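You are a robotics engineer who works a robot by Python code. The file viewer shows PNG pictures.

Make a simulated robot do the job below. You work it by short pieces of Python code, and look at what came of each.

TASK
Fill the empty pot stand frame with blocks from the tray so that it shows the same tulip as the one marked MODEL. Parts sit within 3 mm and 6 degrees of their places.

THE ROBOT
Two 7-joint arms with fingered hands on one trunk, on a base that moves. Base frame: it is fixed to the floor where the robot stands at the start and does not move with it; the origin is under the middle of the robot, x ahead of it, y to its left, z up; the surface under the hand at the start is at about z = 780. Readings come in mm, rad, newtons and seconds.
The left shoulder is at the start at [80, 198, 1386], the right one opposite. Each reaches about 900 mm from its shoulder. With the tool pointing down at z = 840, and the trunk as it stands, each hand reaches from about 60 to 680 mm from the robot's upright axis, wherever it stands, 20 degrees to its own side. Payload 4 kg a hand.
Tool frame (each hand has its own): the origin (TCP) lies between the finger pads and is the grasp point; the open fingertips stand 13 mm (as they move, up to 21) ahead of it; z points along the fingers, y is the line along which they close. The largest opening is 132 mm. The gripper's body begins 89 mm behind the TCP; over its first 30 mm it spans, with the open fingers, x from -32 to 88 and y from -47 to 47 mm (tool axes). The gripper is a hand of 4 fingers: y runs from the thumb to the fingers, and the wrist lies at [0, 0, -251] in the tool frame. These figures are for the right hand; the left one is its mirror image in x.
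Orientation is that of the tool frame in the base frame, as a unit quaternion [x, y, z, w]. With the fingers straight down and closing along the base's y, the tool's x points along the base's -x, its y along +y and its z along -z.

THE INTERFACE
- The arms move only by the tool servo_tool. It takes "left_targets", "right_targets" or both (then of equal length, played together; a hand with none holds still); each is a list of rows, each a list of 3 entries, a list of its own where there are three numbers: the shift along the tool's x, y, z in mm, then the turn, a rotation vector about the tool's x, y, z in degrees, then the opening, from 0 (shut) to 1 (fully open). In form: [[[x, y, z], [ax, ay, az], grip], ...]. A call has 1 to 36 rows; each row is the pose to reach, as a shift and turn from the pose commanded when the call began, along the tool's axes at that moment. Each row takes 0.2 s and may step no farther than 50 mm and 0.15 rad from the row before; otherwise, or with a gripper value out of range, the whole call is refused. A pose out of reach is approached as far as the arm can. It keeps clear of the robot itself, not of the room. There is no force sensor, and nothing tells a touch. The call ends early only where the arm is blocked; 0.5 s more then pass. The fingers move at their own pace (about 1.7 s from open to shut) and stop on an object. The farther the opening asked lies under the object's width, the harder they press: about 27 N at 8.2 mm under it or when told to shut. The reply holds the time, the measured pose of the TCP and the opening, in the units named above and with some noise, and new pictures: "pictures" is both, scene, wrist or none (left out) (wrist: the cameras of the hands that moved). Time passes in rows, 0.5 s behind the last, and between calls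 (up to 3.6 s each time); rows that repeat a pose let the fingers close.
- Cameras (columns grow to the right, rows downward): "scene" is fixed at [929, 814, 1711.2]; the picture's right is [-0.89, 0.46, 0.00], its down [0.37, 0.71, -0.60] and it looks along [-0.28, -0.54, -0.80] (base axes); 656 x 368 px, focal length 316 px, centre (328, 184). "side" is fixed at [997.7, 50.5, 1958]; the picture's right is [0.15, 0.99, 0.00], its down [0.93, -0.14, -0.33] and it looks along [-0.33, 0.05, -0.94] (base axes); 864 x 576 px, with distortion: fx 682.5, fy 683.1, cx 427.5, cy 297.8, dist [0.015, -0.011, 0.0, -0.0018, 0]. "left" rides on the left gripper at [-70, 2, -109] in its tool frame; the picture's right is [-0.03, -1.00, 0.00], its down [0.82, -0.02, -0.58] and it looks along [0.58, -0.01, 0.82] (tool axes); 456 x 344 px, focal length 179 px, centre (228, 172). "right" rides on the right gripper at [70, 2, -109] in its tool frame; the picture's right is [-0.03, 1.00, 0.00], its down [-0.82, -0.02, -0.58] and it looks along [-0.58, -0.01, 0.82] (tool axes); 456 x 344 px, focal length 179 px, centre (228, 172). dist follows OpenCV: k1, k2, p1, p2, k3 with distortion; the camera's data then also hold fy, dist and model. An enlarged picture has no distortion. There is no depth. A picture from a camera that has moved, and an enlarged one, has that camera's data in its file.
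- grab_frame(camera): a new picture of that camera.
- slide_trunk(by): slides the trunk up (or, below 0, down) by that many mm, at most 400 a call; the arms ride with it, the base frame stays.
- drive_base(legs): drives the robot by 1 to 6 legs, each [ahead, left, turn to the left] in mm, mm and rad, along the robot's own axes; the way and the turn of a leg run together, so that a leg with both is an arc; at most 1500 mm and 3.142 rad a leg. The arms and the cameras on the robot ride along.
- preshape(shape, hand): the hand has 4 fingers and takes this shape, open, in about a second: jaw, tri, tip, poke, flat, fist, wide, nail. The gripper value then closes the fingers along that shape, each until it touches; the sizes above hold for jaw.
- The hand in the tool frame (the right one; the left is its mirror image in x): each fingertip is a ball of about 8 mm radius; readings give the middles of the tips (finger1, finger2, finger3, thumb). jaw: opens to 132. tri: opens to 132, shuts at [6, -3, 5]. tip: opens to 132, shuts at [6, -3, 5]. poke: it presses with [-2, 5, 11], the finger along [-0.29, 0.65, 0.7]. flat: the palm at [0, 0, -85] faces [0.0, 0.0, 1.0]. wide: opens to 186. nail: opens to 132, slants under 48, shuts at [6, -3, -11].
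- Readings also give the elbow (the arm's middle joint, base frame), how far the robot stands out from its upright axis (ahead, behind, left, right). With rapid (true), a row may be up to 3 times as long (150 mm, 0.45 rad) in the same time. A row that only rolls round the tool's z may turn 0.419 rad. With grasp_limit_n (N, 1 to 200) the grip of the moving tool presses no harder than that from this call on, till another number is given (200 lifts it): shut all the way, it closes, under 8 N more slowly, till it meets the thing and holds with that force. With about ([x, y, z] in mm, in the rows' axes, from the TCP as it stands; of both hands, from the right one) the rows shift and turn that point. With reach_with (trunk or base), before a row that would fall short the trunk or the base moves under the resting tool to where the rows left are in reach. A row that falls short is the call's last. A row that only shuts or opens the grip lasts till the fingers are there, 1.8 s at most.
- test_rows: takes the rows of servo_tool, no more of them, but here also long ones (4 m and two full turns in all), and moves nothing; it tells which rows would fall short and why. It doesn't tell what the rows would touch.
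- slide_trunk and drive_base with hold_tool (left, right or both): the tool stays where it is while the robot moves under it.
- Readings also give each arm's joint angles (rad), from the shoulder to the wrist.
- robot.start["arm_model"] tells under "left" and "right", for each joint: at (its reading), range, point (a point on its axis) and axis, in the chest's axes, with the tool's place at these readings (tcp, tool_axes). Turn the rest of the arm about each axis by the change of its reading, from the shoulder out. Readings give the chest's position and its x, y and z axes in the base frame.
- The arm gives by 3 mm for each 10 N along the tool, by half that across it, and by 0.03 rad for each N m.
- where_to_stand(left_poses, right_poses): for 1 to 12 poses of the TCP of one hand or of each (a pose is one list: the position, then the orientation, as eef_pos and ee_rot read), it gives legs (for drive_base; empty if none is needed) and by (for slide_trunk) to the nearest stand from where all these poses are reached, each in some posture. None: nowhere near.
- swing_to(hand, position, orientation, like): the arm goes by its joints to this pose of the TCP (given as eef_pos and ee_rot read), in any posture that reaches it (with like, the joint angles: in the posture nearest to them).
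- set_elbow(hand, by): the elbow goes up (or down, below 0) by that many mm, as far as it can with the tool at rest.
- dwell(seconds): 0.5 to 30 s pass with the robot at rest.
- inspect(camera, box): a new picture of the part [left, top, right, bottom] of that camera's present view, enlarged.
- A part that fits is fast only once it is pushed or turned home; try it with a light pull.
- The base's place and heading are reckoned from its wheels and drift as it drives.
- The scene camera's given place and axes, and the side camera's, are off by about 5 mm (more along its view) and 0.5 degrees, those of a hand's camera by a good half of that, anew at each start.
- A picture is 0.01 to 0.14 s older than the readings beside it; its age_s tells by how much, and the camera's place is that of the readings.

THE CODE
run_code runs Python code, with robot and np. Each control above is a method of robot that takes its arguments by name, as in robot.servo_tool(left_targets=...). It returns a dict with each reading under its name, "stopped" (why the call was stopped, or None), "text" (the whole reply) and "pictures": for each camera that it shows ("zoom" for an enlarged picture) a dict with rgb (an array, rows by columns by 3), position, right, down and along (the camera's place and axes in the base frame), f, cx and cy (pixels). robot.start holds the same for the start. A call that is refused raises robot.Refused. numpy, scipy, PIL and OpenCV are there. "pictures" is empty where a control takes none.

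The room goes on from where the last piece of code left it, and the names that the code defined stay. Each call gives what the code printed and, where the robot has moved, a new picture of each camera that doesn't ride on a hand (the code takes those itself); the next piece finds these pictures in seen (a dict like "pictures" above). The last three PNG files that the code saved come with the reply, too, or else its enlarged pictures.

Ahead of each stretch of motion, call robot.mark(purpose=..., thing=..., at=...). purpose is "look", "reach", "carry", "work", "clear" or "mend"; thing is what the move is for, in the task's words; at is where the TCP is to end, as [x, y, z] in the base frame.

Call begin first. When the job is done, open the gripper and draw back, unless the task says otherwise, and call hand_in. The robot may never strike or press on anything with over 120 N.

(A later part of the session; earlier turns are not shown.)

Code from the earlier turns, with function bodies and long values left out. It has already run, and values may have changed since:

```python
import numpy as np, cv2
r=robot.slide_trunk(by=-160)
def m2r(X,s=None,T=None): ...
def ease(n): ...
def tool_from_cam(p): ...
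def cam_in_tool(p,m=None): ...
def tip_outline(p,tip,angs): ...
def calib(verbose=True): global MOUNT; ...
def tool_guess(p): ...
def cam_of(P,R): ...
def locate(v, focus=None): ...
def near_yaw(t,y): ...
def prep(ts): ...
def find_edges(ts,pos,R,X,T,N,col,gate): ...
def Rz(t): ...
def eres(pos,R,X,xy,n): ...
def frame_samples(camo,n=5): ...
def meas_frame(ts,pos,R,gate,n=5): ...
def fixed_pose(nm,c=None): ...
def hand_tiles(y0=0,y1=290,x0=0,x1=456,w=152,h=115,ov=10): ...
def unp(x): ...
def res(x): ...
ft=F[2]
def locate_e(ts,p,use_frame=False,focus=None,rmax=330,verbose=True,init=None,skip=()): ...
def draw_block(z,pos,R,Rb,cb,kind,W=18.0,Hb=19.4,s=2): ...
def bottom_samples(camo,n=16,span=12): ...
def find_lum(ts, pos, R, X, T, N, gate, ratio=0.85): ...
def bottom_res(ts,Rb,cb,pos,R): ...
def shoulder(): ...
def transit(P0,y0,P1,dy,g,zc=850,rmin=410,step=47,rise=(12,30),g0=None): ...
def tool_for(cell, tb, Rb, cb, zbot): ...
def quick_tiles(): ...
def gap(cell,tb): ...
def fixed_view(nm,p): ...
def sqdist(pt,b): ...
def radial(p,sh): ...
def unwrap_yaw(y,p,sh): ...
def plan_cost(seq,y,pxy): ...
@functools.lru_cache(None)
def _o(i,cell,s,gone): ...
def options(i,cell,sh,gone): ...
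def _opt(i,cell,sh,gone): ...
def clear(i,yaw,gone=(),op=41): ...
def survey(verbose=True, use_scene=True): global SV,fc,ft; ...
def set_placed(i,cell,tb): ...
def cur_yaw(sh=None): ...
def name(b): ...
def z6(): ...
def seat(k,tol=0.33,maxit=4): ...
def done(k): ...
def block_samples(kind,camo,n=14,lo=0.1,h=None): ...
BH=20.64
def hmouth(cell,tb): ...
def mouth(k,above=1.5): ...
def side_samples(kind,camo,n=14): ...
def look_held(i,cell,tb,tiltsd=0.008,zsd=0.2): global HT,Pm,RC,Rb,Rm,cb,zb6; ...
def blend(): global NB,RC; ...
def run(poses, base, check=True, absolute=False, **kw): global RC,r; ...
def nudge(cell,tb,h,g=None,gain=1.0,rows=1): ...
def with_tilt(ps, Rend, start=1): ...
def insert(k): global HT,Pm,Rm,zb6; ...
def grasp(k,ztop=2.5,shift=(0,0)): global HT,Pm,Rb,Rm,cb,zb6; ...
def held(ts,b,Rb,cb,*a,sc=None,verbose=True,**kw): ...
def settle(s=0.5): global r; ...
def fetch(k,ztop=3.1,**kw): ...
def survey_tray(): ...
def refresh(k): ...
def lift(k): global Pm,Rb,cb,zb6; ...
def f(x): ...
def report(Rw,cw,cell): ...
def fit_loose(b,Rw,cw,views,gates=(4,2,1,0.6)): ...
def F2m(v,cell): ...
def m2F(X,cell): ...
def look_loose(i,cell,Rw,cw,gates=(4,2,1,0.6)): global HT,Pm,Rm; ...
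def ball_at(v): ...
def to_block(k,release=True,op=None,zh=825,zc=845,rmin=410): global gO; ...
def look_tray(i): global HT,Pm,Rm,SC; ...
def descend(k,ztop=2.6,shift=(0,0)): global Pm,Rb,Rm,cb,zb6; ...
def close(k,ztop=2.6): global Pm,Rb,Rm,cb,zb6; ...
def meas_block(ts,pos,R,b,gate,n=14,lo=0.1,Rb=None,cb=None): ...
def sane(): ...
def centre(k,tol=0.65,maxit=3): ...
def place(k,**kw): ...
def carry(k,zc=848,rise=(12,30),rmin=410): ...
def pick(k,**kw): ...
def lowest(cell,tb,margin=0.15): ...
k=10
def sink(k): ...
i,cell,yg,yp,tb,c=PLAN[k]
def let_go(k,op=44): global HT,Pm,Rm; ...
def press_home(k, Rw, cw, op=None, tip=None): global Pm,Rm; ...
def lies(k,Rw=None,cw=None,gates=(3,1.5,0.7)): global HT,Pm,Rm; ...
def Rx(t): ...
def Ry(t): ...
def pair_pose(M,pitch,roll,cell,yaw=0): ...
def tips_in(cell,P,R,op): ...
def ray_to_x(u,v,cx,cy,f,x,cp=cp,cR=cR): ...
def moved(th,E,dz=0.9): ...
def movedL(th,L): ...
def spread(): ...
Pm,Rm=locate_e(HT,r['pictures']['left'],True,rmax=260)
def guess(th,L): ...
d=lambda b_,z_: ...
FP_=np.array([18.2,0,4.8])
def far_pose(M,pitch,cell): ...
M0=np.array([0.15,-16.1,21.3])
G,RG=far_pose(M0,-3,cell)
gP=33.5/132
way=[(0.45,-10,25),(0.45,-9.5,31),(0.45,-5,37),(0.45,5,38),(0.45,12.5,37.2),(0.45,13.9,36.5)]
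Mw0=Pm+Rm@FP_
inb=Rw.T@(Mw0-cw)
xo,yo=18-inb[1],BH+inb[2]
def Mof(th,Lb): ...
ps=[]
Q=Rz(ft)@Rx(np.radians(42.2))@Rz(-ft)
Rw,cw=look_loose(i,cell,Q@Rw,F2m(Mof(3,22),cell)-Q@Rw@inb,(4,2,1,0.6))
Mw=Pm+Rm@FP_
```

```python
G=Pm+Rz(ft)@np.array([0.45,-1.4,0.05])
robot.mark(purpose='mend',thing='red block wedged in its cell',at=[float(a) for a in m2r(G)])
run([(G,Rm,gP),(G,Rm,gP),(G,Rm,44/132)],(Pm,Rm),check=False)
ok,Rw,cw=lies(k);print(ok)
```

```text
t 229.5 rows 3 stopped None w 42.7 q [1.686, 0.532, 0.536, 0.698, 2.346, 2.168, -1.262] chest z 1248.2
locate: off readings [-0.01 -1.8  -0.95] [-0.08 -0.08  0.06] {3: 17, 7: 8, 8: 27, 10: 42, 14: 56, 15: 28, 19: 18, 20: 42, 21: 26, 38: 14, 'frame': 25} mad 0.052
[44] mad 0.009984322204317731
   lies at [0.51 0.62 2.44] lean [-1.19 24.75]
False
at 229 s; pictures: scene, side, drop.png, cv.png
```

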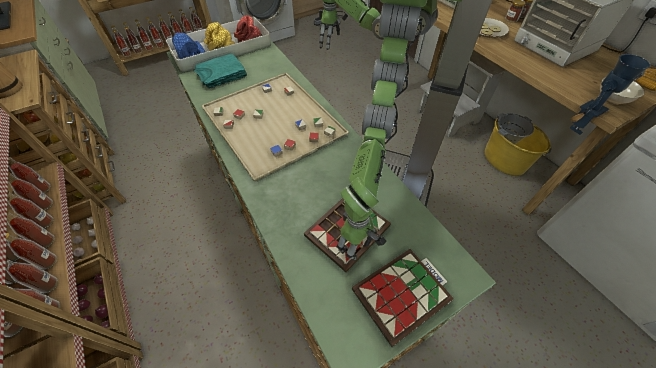

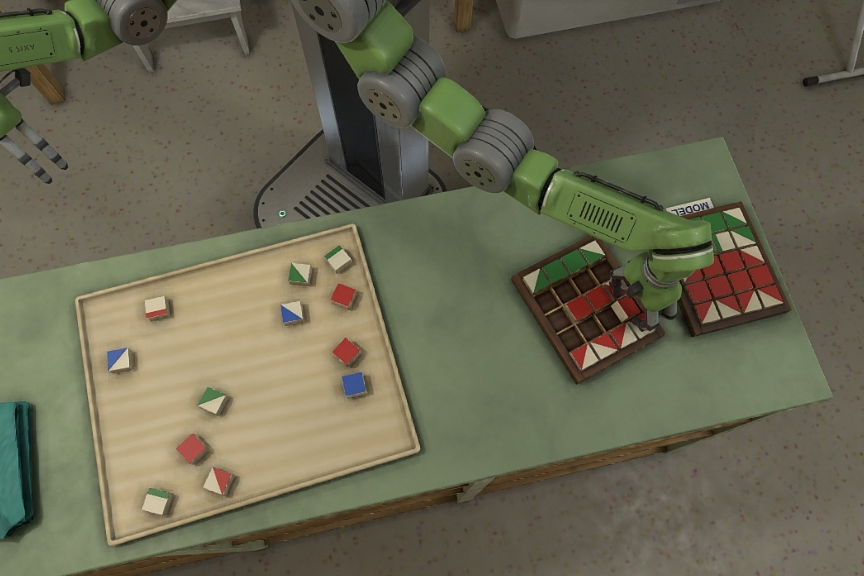

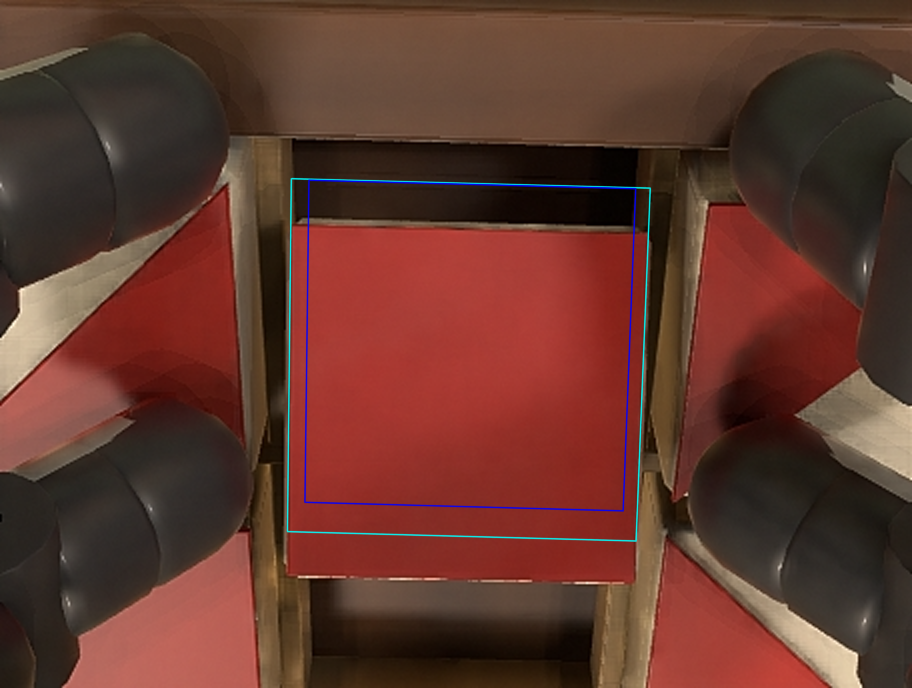

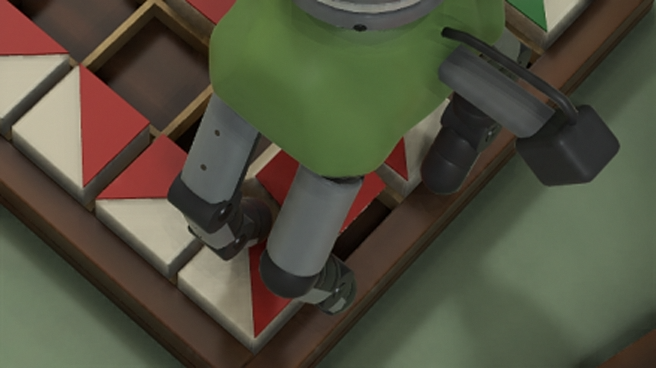

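```python
Rw,cw=look_loose(i,cell,*guess(24,(7,-10.3)),(5,3,1.5,0.7));print(r['left_fingertips']);Mw=Pm+Rm@FP_;print('pinch point',m2F(Mw,cell),'in block',Rw.T@(Mw-cw))
```

```text
locate: off readings [-0.01 -1.8  -0.95] [-0.08 -0.08  0.06] {3: 17, 7: 8, 8: 27, 10: 42, 14: 56, 15: 28, 19: 18, 20: 42, 21: 27, 38: 14, 'frame': 25} mad 0.052
[96, 90, 40] mad 0.08165690117907341
turn in frame axes [-25.56  -0.64   0.72]
top [18.49 13.02  7.86]
top [ 18.42 -19.46  23.39]
top [-17.51  12.87   7.38]
top [-17.58 -19.6   22.92]
bottom [ 18.76   4.39 -10.19]
bottom [ 18.69 -28.09   5.35]
bottom [-17.24   4.25 -10.66]
bottom [-17.31 -28.23   4.87]
tips [array([-28.46,  27.16,  22.67]), array([-29.37,  -9.35,  19.62]), array([30.43, -8.66, 21.01]), array([31.14, 27.33, 22.04])]
[[-18.3, 29.4, 5.1], [18.3, 30.4, 6.5], [17.7, -29.4, 5.1], [-18.3, -30.2, 5.7]]
pinch point [ 1.03 -9.25 21.3 ] in block [ 0.63 -7.93  2.16]
at 229 s; pictures: fit.png, sv.png, cv.png
```

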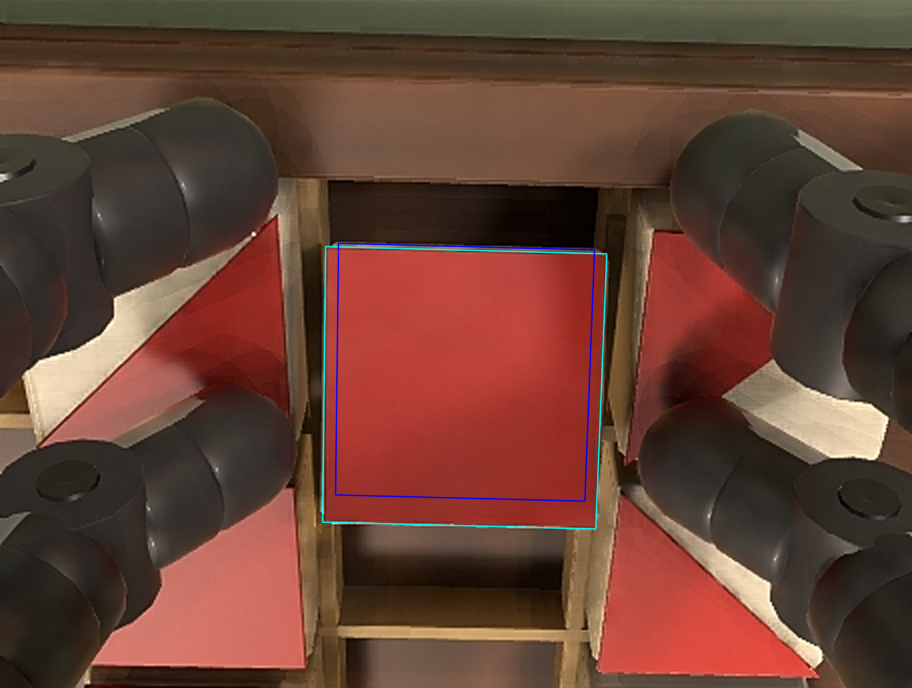

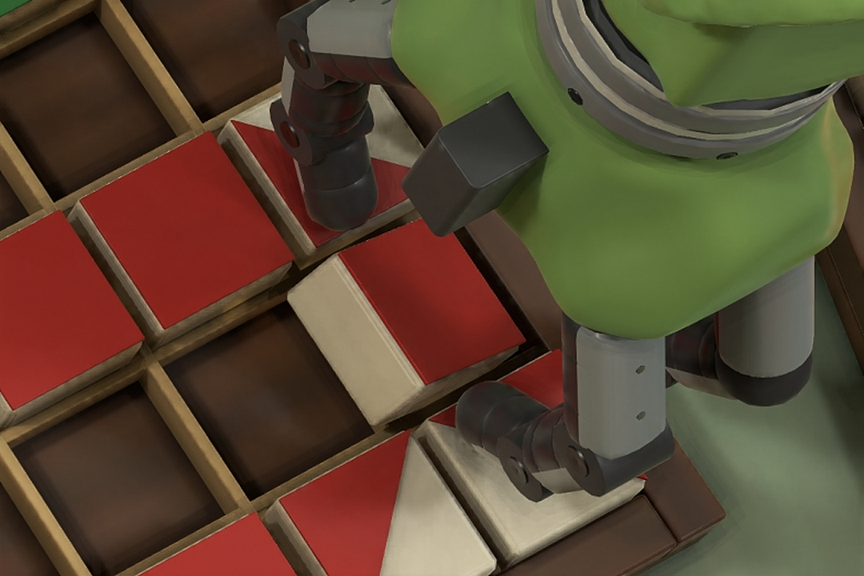

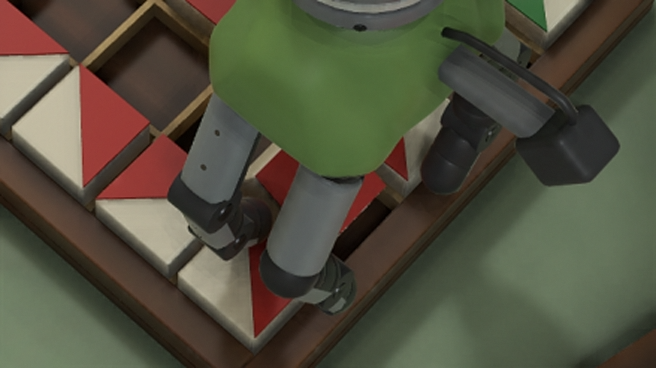

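```python
G,RG=far_pose((0.45,-18.4,20.2),-3,cell)
robot.mark(purpose='mend',thing='red block wedged in its cell',at=[float(a) for a in m2r(G)])
run([(Pm+(G-Pm)*0.7+[0,0,0.7],RG,44/132),(G,RG,44/132),(G,RG,44/132)],(Pm,Rm),check=False)
Rw,cw=look_loose(i,cell,Rw,cw,(2,1,0.6));Mw=Pm+Rm@FP_;inb=Rw.T@(Mw-cw);print('pinch point',m2F(Mw,cell),'in block',inb,r['left_fingertips'])
```

```text
t 230.3 rows 3 stopped None w 42.6 q [1.672, 0.506, 0.555, 0.716, 2.335, 2.183, -1.257] chest z 1248.2
locate: off readings [-1.27 -1.9  -0.17] [-0.12 -0.15  0.09] {3: 21, 7: 16, 8: 32, 10: 27, 14: 56, 15: 25, 19: 23, 20: 42, 21: 29, 'frame': 26} mad 0.069
[96, 80, 43] mad 0.07959733373229023
turn in frame axes [-25.54  -0.56   0.67]
top [18.5  13.01  7.8 ]
top [ 18.41 -19.47  23.31]
top [-17.49  12.91   7.37]
top [-17.58 -19.58  22.88]
bottom [ 18.74   4.39 -10.25]
bottom [ 18.65 -28.09   5.27]
bottom [-17.25   4.29 -10.68]
bottom [-17.34 -28.2    4.84]
tips [array([-29.92,  17.83,  22.27]), array([-29.8 , -18.24,  20.71]), array([ 29.9 , -17.24,  20.55]), array([30.58, 18.76, 21.62])]
pinch point [  0.5  -17.84  20.83] in block [  0.06 -15.5   -1.93] [[-17.6, 30.3, 5.0], [18.5, 30.3, 4.9], [17.7, -29.4, 5.1], [-18.3, -30.2, 5.7]]
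at 230 s; pictures: scene, side, fit.png, sv.png, cv.png
```

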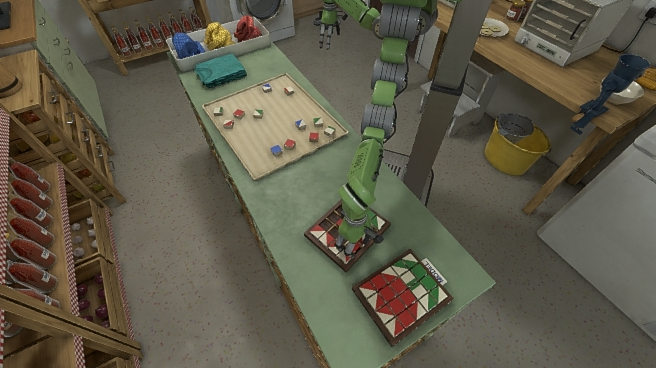

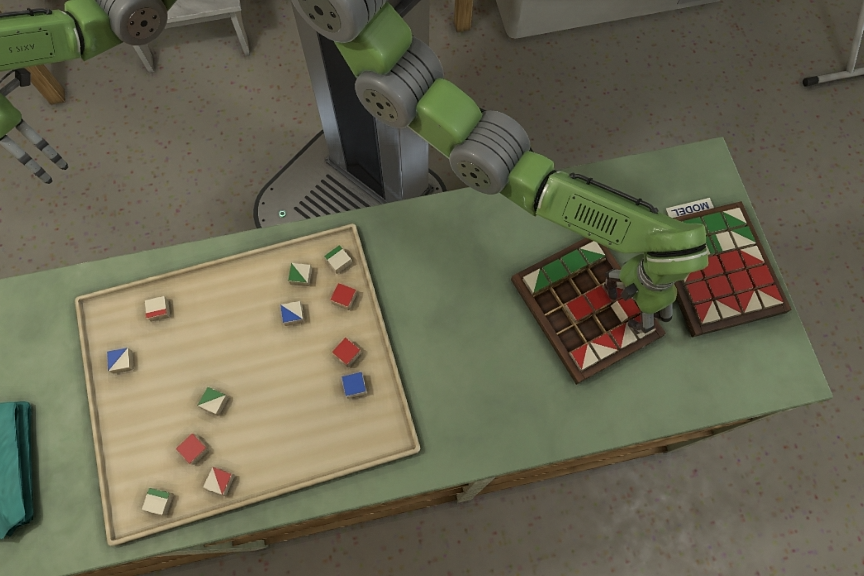

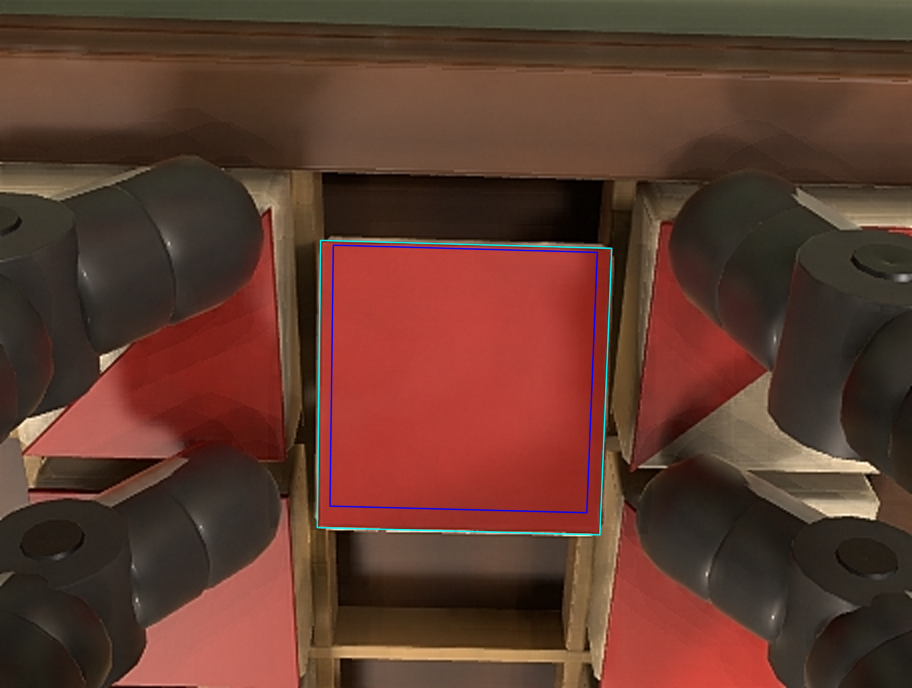

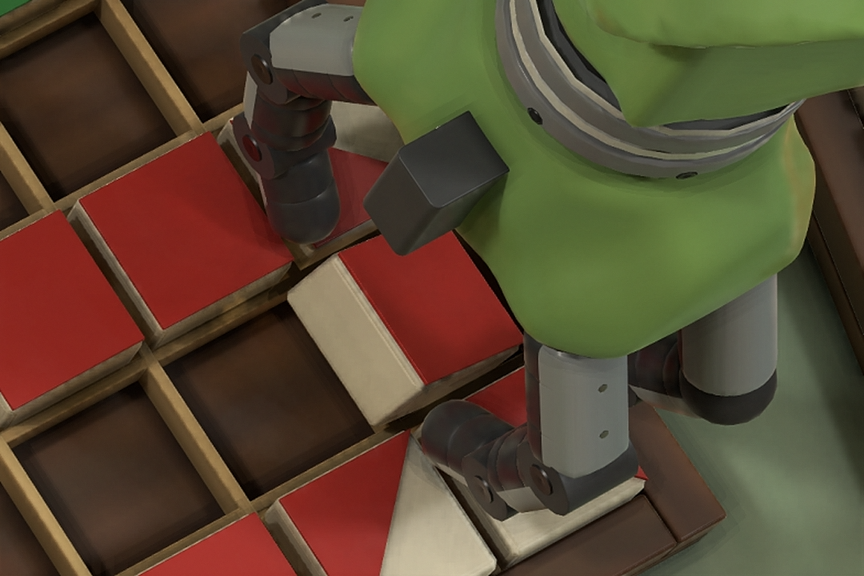

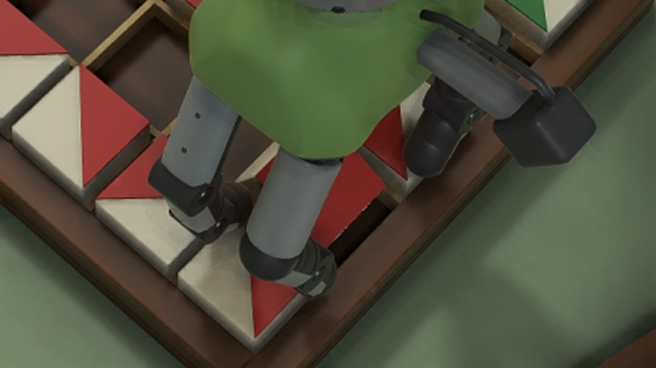

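```python
d=lambda b_,z_:Pm+Rz(ft)@np.array([-0.1,b_,z_])
ps=[(d(-0.5,-0.8),Rm,44/132),(d(-0.5,-0.8),Rm,gP),(d(-0.5,1.5),Rm,gP),(d(-0.8,4.6),Rm,gP),(d(-0.8,4.6),Rm,gP)]
robot.mark(purpose='mend',thing='red block wedged in its cell',at=[float(a) for a in m2r(ps[-1][0])])
run(ps,(Pm,Rm),check=False)
Rw,cw=look_loose(i,cell,*guess(38,(-3,-10.5)),(6,3,1.5,0.7));Mw=Pm+Rm@FP_;inb=Rw.T@(Mw-cw);print('pinch point',m2F(Mw,cell),'in block',inb,r['left_fingertips'])
```

```text
t 231.9 rows 5 stopped None w 33.5 q [1.67, 0.499, 0.569, 0.717, 2.325, 2.199, -1.267] chest z 1248.2
locate: off readings [-0.01 -2.86 -0.37] [-0.14  0.   -0.05] {3: 24, 7: 22, 8: 36, 10: 17, 14: 48, 15: 8, 19: 21, 20: 39, 21: 21, 'frame': 26} mad 0.058
[96, 83, 36] mad 0.058309553283057584
turn in frame axes [-33.42   0.22  -0.24]
top [18.44  9.56  6.18]
top [ 17.92 -20.48  26.01]
top [-17.56  10.09   6.04]
top [-18.07 -19.95  25.87]
bottom [ 18.34  -1.45 -10.51]
bottom [ 17.83 -31.5    9.31]
bottom [-17.65  -0.92 -10.65]
bottom [-18.17 -30.97   9.17]
tips [array([-23.95,  16.16,  26.26]), array([-25.01, -19.37,  23.93]), array([ 25.69, -19.51,  23.87]), array([24.35, 16.75, 25.64])]
pinch point [ -0.11 -19.65  24.19] in block [ -0.05 -16.57  -1.75] [[-17.7, 23.8, 4.4], [17.9, 24.9, 5.1], [18.1, -25.8, 5.1], [-18.2, -24.5, 5.0]]
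at 232 s; pictures: scene, side, fit.png, sv.png, cv.png
```

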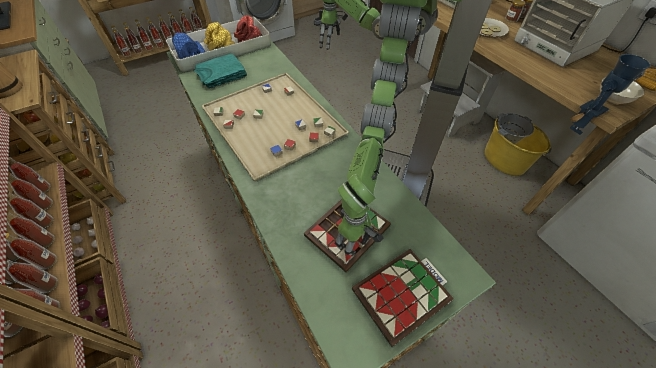

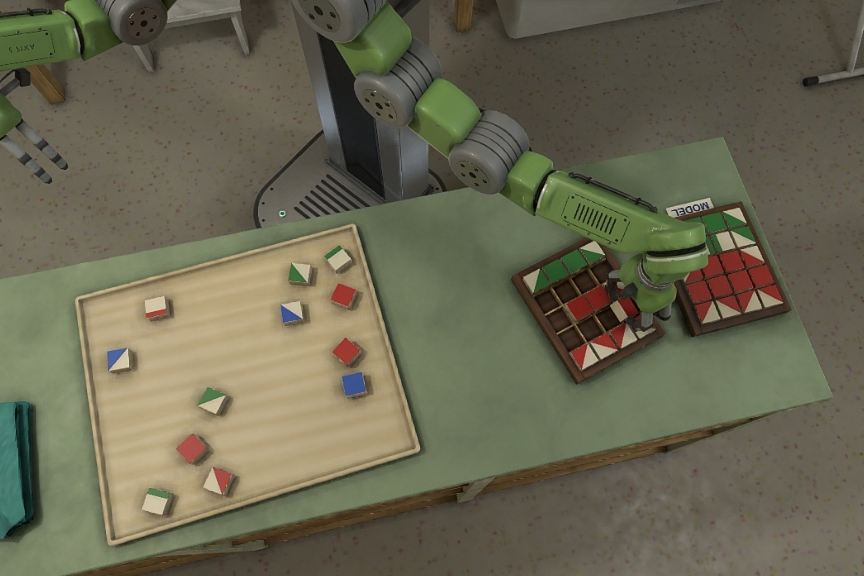

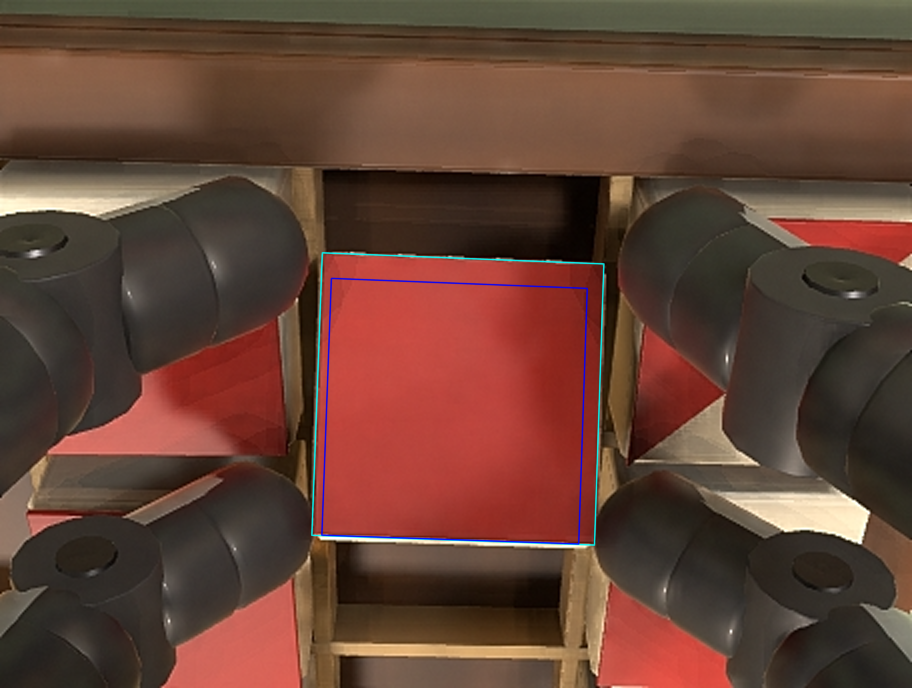

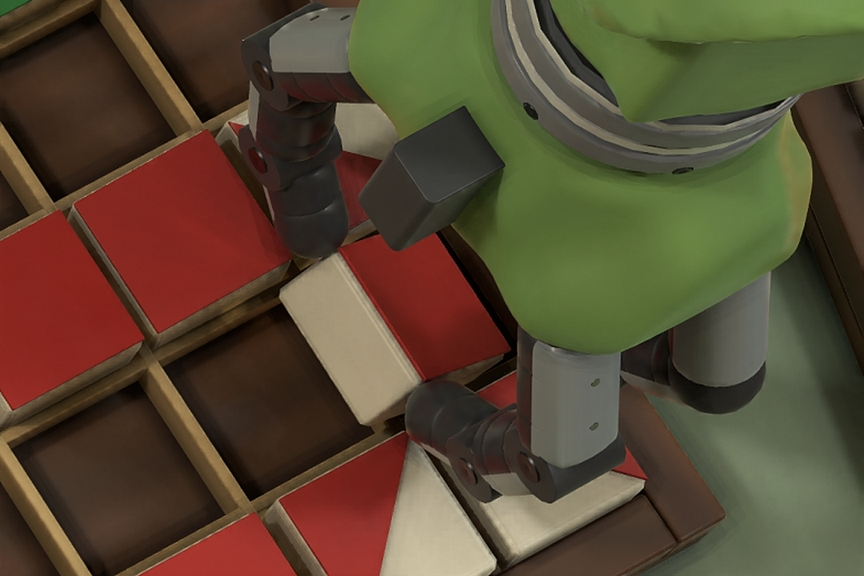

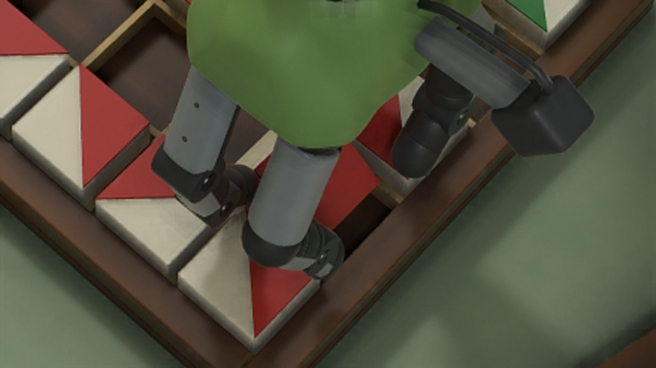

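```python
Pf=lambda M:F2m(M,cell)-Rm@FP_
M0=(0.15,-18.2,20.7)
ps=[(Pm,Rm,40/132),(Pf(M0),Rm,40/132),(Pf(M0),Rm,40/132),(Pf(M0),Rm,gP)]+[(Pf(M),Rm,gP) for M in ((0.1,-17.5,24),(0.1,-14,32),(0.1,-6,38.5),(0.1,5,39.5),(0.1,13,39),(0.1,14.5,38.5))]
robot.mark(purpose='mend',thing='red block wedged in its cell',at=[float(a) for a in m2r(ps[-1][0])])
inb=Rw.T@(F2m(M0,cell)-cw);print(inb)
run(ps,(Pm,Rm),check=False)
Q=Rz(ft)@Rx(np.radians(33.4-48))@Rz(-ft)
Rw,cw=look_loose(i,cell,Q@Rw,F2m((0.1,14.5,38.5),cell)-Q@Rw@inb,(6,3,1.5,0.7));Mw=Pm+Rm@FP_;inb=Rw.T@(Mw-cw);print('pinch point',m2F(Mw,cell),'in block',inb,r['left_fingertips'])
```

```text
[  0.18 -13.43  -3.86]
t 234.7 rows 10 stopped None w 33.3 q [1.724, 0.597, 0.527, 0.651, 2.339, 2.182, -1.307] chest z 1248.2
locate: off readings [ 0.39 -2.62  0.42] [-0.09 -0.19  0.07] {10: 42, 14: 56, 15: 36, 19: 17, 20: 42, 21: 11, 26: 9, 38: 37, 42: 30, 'frame': 27} mad 0.056
numpy/_core/fromnumeric.py:3860: RuntimeWarning: Mean of empty slice.
  return _methods._mean(a, axis=axis, dtype=dtype,
numpy/_core/_methods.py:144: RuntimeWarning: invalid value encountered in scalar divide
  ret = ret.dtype.type(ret / rcount)
[0, 0, 0] mad nan
turn in frame axes [ 90.59 -22.04 -15.74]
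top [  10.28 -219.47  330.1 ]
top [  12.6  -218.55  294.19]
top [ -22.57 -204.83  328.35]
top [ -20.24 -203.91  292.44]
bottom [  18.36 -201.2   331.09]
bottom [  20.69 -200.29  295.18]
bottom [ -14.48 -186.56  329.34]
bottom [ -12.15 -185.65  293.43]
tips [array([-24.62,  49.98,  41.07]), array([-24.91,  14.03,  39.1 ]), array([25.29, 13.82, 38.38]), array([24.88, 50.24, 40.97])]
pinch point [ 0.49 13.79 39.59] in block [ -99.94 -277.11 -195.28] [[-18.1, 25.0, 4.9], [17.9, 25.4, 5.3], [18.3, -24.8, 6.0], [-18.2, -24.5, 5.0]]
at 235 s; pictures: scene, side, fit.png, sv.png, cv.png
```

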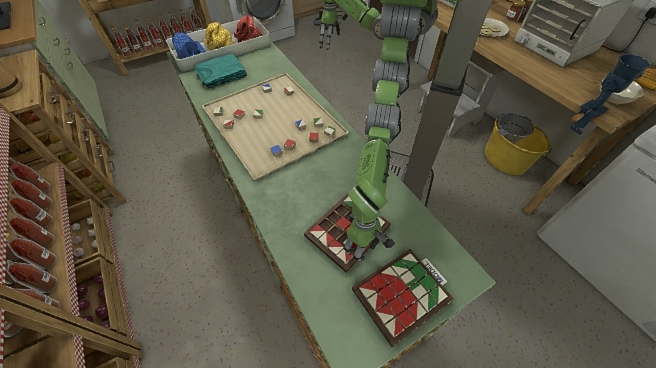

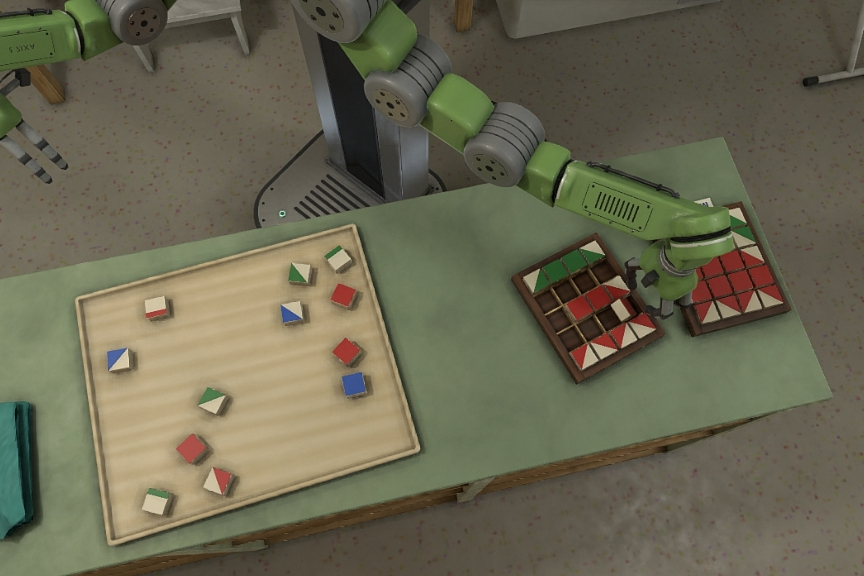

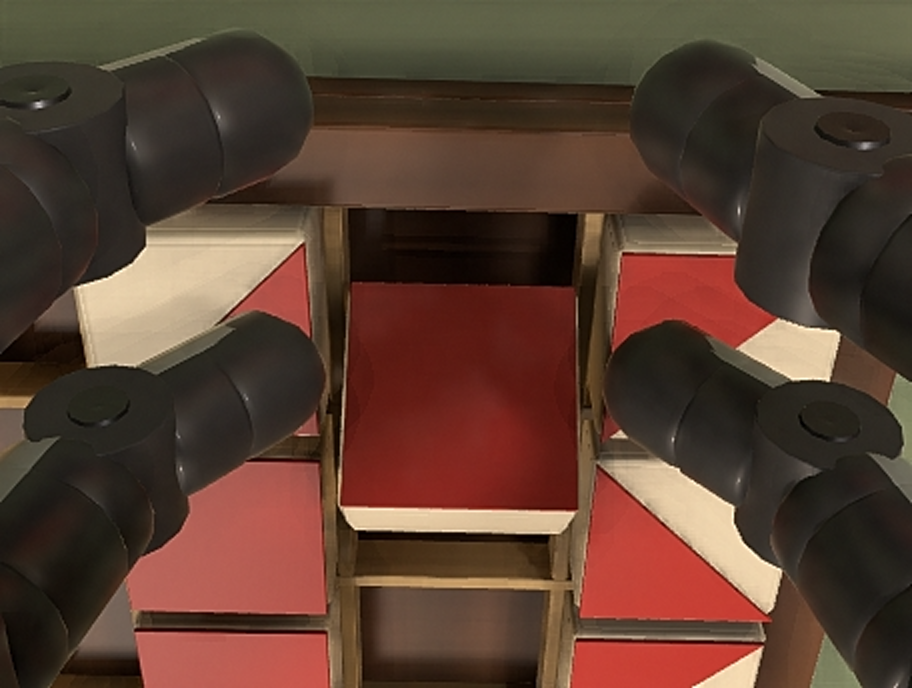

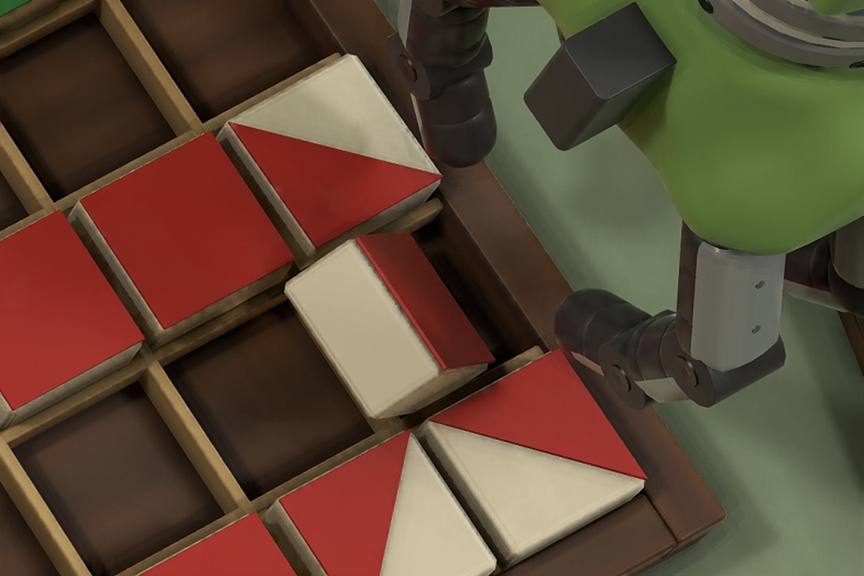

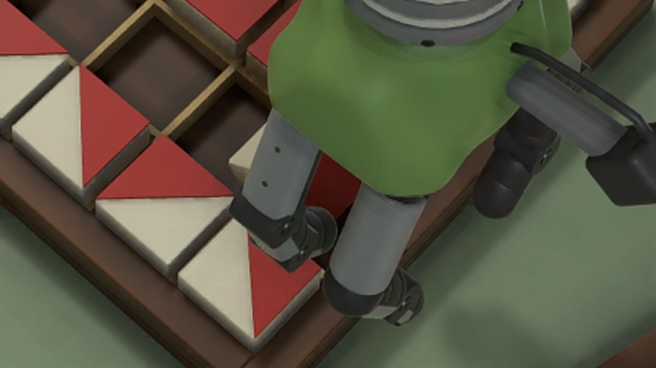

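```python
survey(False)
Rw,cw=look_loose(i,cell,*guess(50,(-8.5,-11)),(5,3,1.5,0.7))
```

```text
frame moved [ 0.01 -0.  ] 0.0 n 93
  placed 1 (0, 1) off [-0.04  0.1 ] yaw -0.09 height -2.42 tilt [-0.42 -0.5 ] [56, 0]
  placed 3 (0, 2) off [-0.14  0.05] yaw 0.13 height -2.57 tilt [-0.28 -0.53] [56, 0]
  placed 8 (0, 3) off [ 0.4  -0.32] yaw -0.05 height -2.16 tilt [-0.78 -0.5 ] [42, 0]
  placed 21 (2, 3) off [ 0.03 -0.1 ] yaw 1.06 height 0.59 tilt [ 0.71 -0.22] [42, 0]
locate: off readings [ 0.38 -2.64  0.46] [-0.07 -0.16  0.08] {10: 42, 14: 56, 15: 36, 19: 17, 20: 42, 21: 11, 26: 9, 38: 37, 42: 30, 'frame': 27} mad 0.049
[96, 96, 9] mad 0.08321961377647877
turn in frame axes [-50.03   0.09   0.66]
top [18.29  6.6   1.99]
top [ 18.26 -16.53  29.58]
top [-17.71   6.53   1.89]
top [-17.74 -16.6   29.48]
bottom [ 18.35  -8.73 -10.85]
bottom [ 18.32 -31.86  16.74]
bottom [-17.65  -8.8  -10.96]
bottom [-17.68 -31.93  16.63]
tips [array([-24.63,  49.96,  41.13]), array([-24.92,  14.02,  39.15]), array([25.28, 13.81, 38.41]), array([24.87, 50.22, 41.02])]
at 235 s; pictures: fit.png, sv.png, cv.png
```

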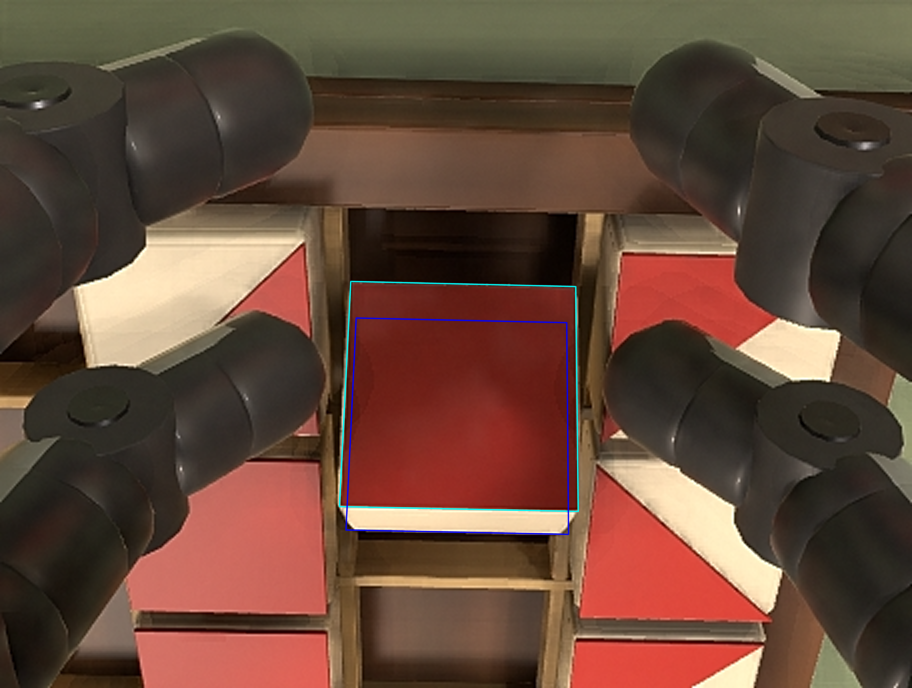

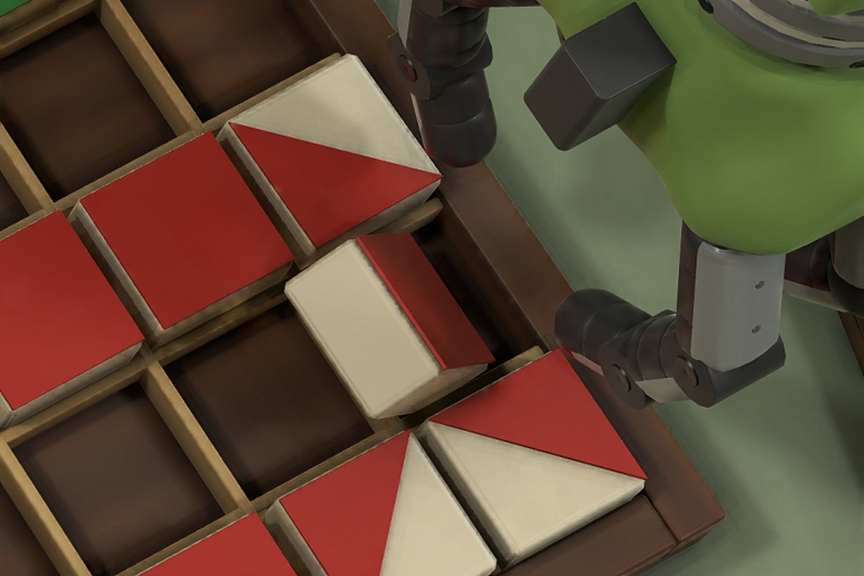

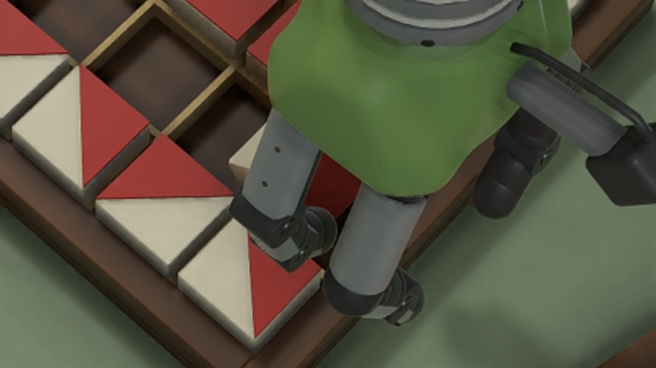

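```python
gP=30/132;M0=np.array([0.3,-15.0,20.8]);G,RG=far_pose(M0,-3,cell);Pf=lambda M:F2m(M,cell)-RG@FP_
ps=[(Pf(M),RG,43/132) for M in ((0.4,9,38),(0.3,-5,32),(0.3,-13.5,25),M0,M0)]
robot.mark(purpose='mend',thing='red block wedged in its cell',at=[float(a) for a in m2r(G)])
run(ps,(Pm,Rm),check=False)
Rw,cw=look_loose(i,cell,Rw,cw,(2,1,0.6));Mw=Pm+Rm@FP_;inb=Rw.T@(Mw-cw);print('pinch point',m2F(Mw,cell),'in block',inb)
if -6.5<inb[2]<-4.0 and abs(inb[0])<0.9:
    Mc=m2F(Mw,cell);Pf=lambda M:F2m(M,cell)-Rm@FP_;a0=Mc[0]-0.2
    ps=[(Pm,Rm,gP),(Pm,Rm,gP)]+[(Pf(M),Rm,gP) for M in ((a0,Mc[1]+0.5,24),(a0,Mc[1]+2,31),(a0,-9,36.5),(a0,1,37.5),(a0,12,37),(a0,17,36))]
    robot.mark(purpose='mend',thing='red block wedged in its cell',at=[float(a) for a in m2r(ps[-1][0])])
    run(ps,(Pm,Rm),check=False);print(r['left_fingertips'])
    Rw,cw=look_loose(i,cell,Rw,cw+F2m((a0,17,36),cell)-Mw,(4,2,1,0.6));Mw=Pm+Rm@FP_;inb=Rw.T@(Mw-cw);print('pinch point',m2F(Mw,cell),'in block',inb)
```

```text
t 235.8 rows 5 stopped None w 42.1 q [1.674, 0.508, 0.552, 0.716, 2.328, 2.176, -1.257] chest z 1248.3
locate: off readings [ 0.12 -2.72 -1.03] [-0.11 -0.09  0.03] {3: 19, 7: 12, 8: 28, 10: 34, 14: 56, 15: 26, 19: 16, 20: 42, 21: 28, 38: 6, 'frame': 27} mad 0.05
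[96, 92, 36] mad 0.07558997660631966
turn in frame axes [-50.18  -0.31   0.73]
top [18.32  6.61  2.12]
top [ 18.22 -16.44  29.77]
top [-17.68   6.4    1.82]
top [-17.78 -16.65  29.47]
bottom [ 18.51  -8.75 -10.68]
bottom [ 18.42 -31.8   16.97]
bottom [-17.48  -8.96 -10.99]
bottom [-17.58 -32.01  16.66]
tips [array([-28.89,  22.6 ,  23.95]), array([-28.38, -12.9 ,  21.16]), array([ 29.12, -13.01,  20.86]), array([30.01, 22.71, 23.26])]
pinch point [  0.42 -13.56  21.97] in block [  0.15 -10.21  -3.21]
at 236 s; pictures: scene, side, fit.png, sv.png, cv.png
```

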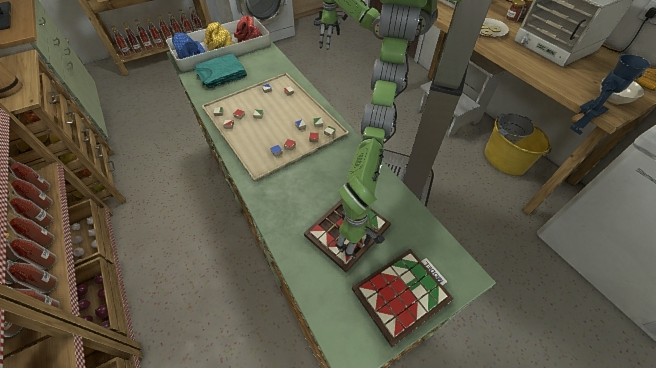

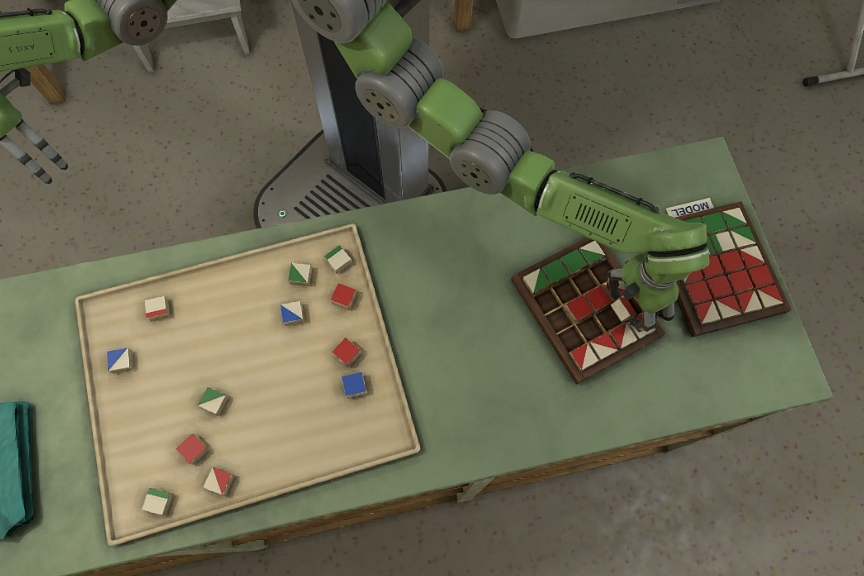

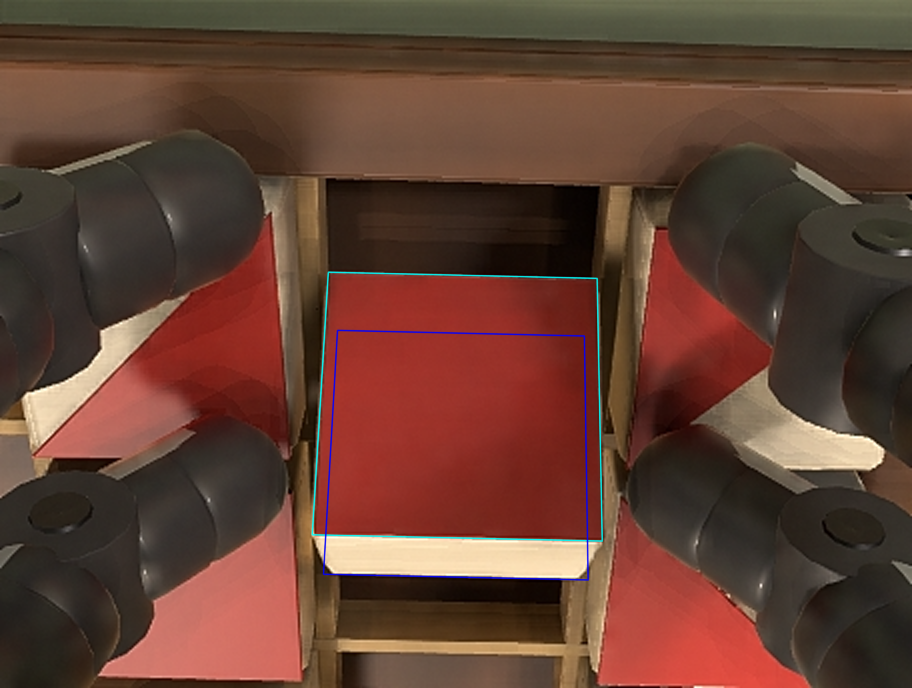

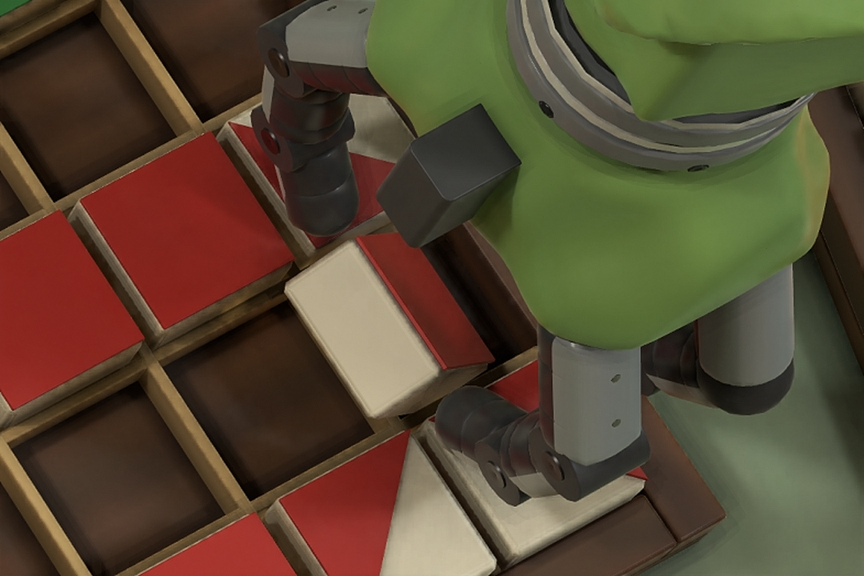

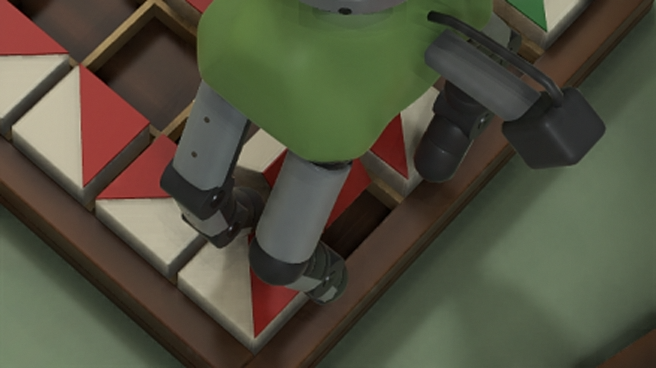

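```python
Pf=lambda M:F2m(M,cell)-Rm@FP_;a0=0.25;M0=(a0,-14.9,20.9);inb=Rw.T@(F2m(M0,cell)-cw);print(inb)
ps=[(Pf(M0),Rm,43/132),(Pf(M0),Rm,gP),(Pf(M0),Rm,gP)]+[(Pf(M),Rm,gP) for M in ((a0,-14.4,24),(a0,-13,31),(a0,-9,36.5),(a0,1,37.5),(a0,12,37),(a0,17,36),(a0,17,36))]
robot.mark(purpose='mend',thing='red block wedged in its cell',at=[float(a) for a in m2r(ps[-1][0])])
run(ps,(Pm,Rm),check=False);print(r['left_fingertips'])
Rw,cw=look_loose(i,cell,Rw,F2m((a0,17,36),cell)-Rw@inb,(4,2,1,0.6));Mw=Pm+Rm@FP_;inb=Rw.T@(Mw-cw);print('pinch point',m2F(Mw,cell),'in block',inb)
```

```text
[ -0.03 -10.25  -4.92]
t 238.6 rows 10 stopped None w 30.6 q [1.723, 0.595, 0.517, 0.656, 2.34, 2.161, -1.295] chest z 1248.2
[[-18.0, 23.6, 6.3], [18.5, 23.2, 5.8], [17.8, -24.1, 5.3], [-17.7, -22.7, 5.2]]
locate: off readings [-1.83 -2.01 -0.52] [-0.16 -0.07 -0.03] {10: 42, 14: 56, 15: 42, 19: 17, 20: 42, 21: 8, 26: 11, 30: 8, 38: 39, 42: 33, 'frame': 20} mad 0.047
[96, 96, 29] mad 0.07672998223832482
turn in frame axes [-50.5   -0.95   0.12]
top [18.1  37.67 15.62]
top [17.5  14.77 43.39]
top [-17.89  37.62  14.81]
top [-18.49  14.72  42.58]
bottom [18.4  22.24  2.9 ]
bottom [17.8  -0.66 30.67]
bottom [-17.59  22.19   2.09]
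bottom [-18.19  -0.71  29.86]
tips [array([-23.71,  53.05,  34.85]), array([-23.21,  16.58,  33.3 ]), array([24.09, 17.39, 33.78]), array([22.59, 52.83, 35.88])]
pinch point [-0.01 16.9  34.29] in block [ 0.3  -9.92 -4.48]
at 239 s; pictures: scene, side, fit.png, sv.png, cv.png
```

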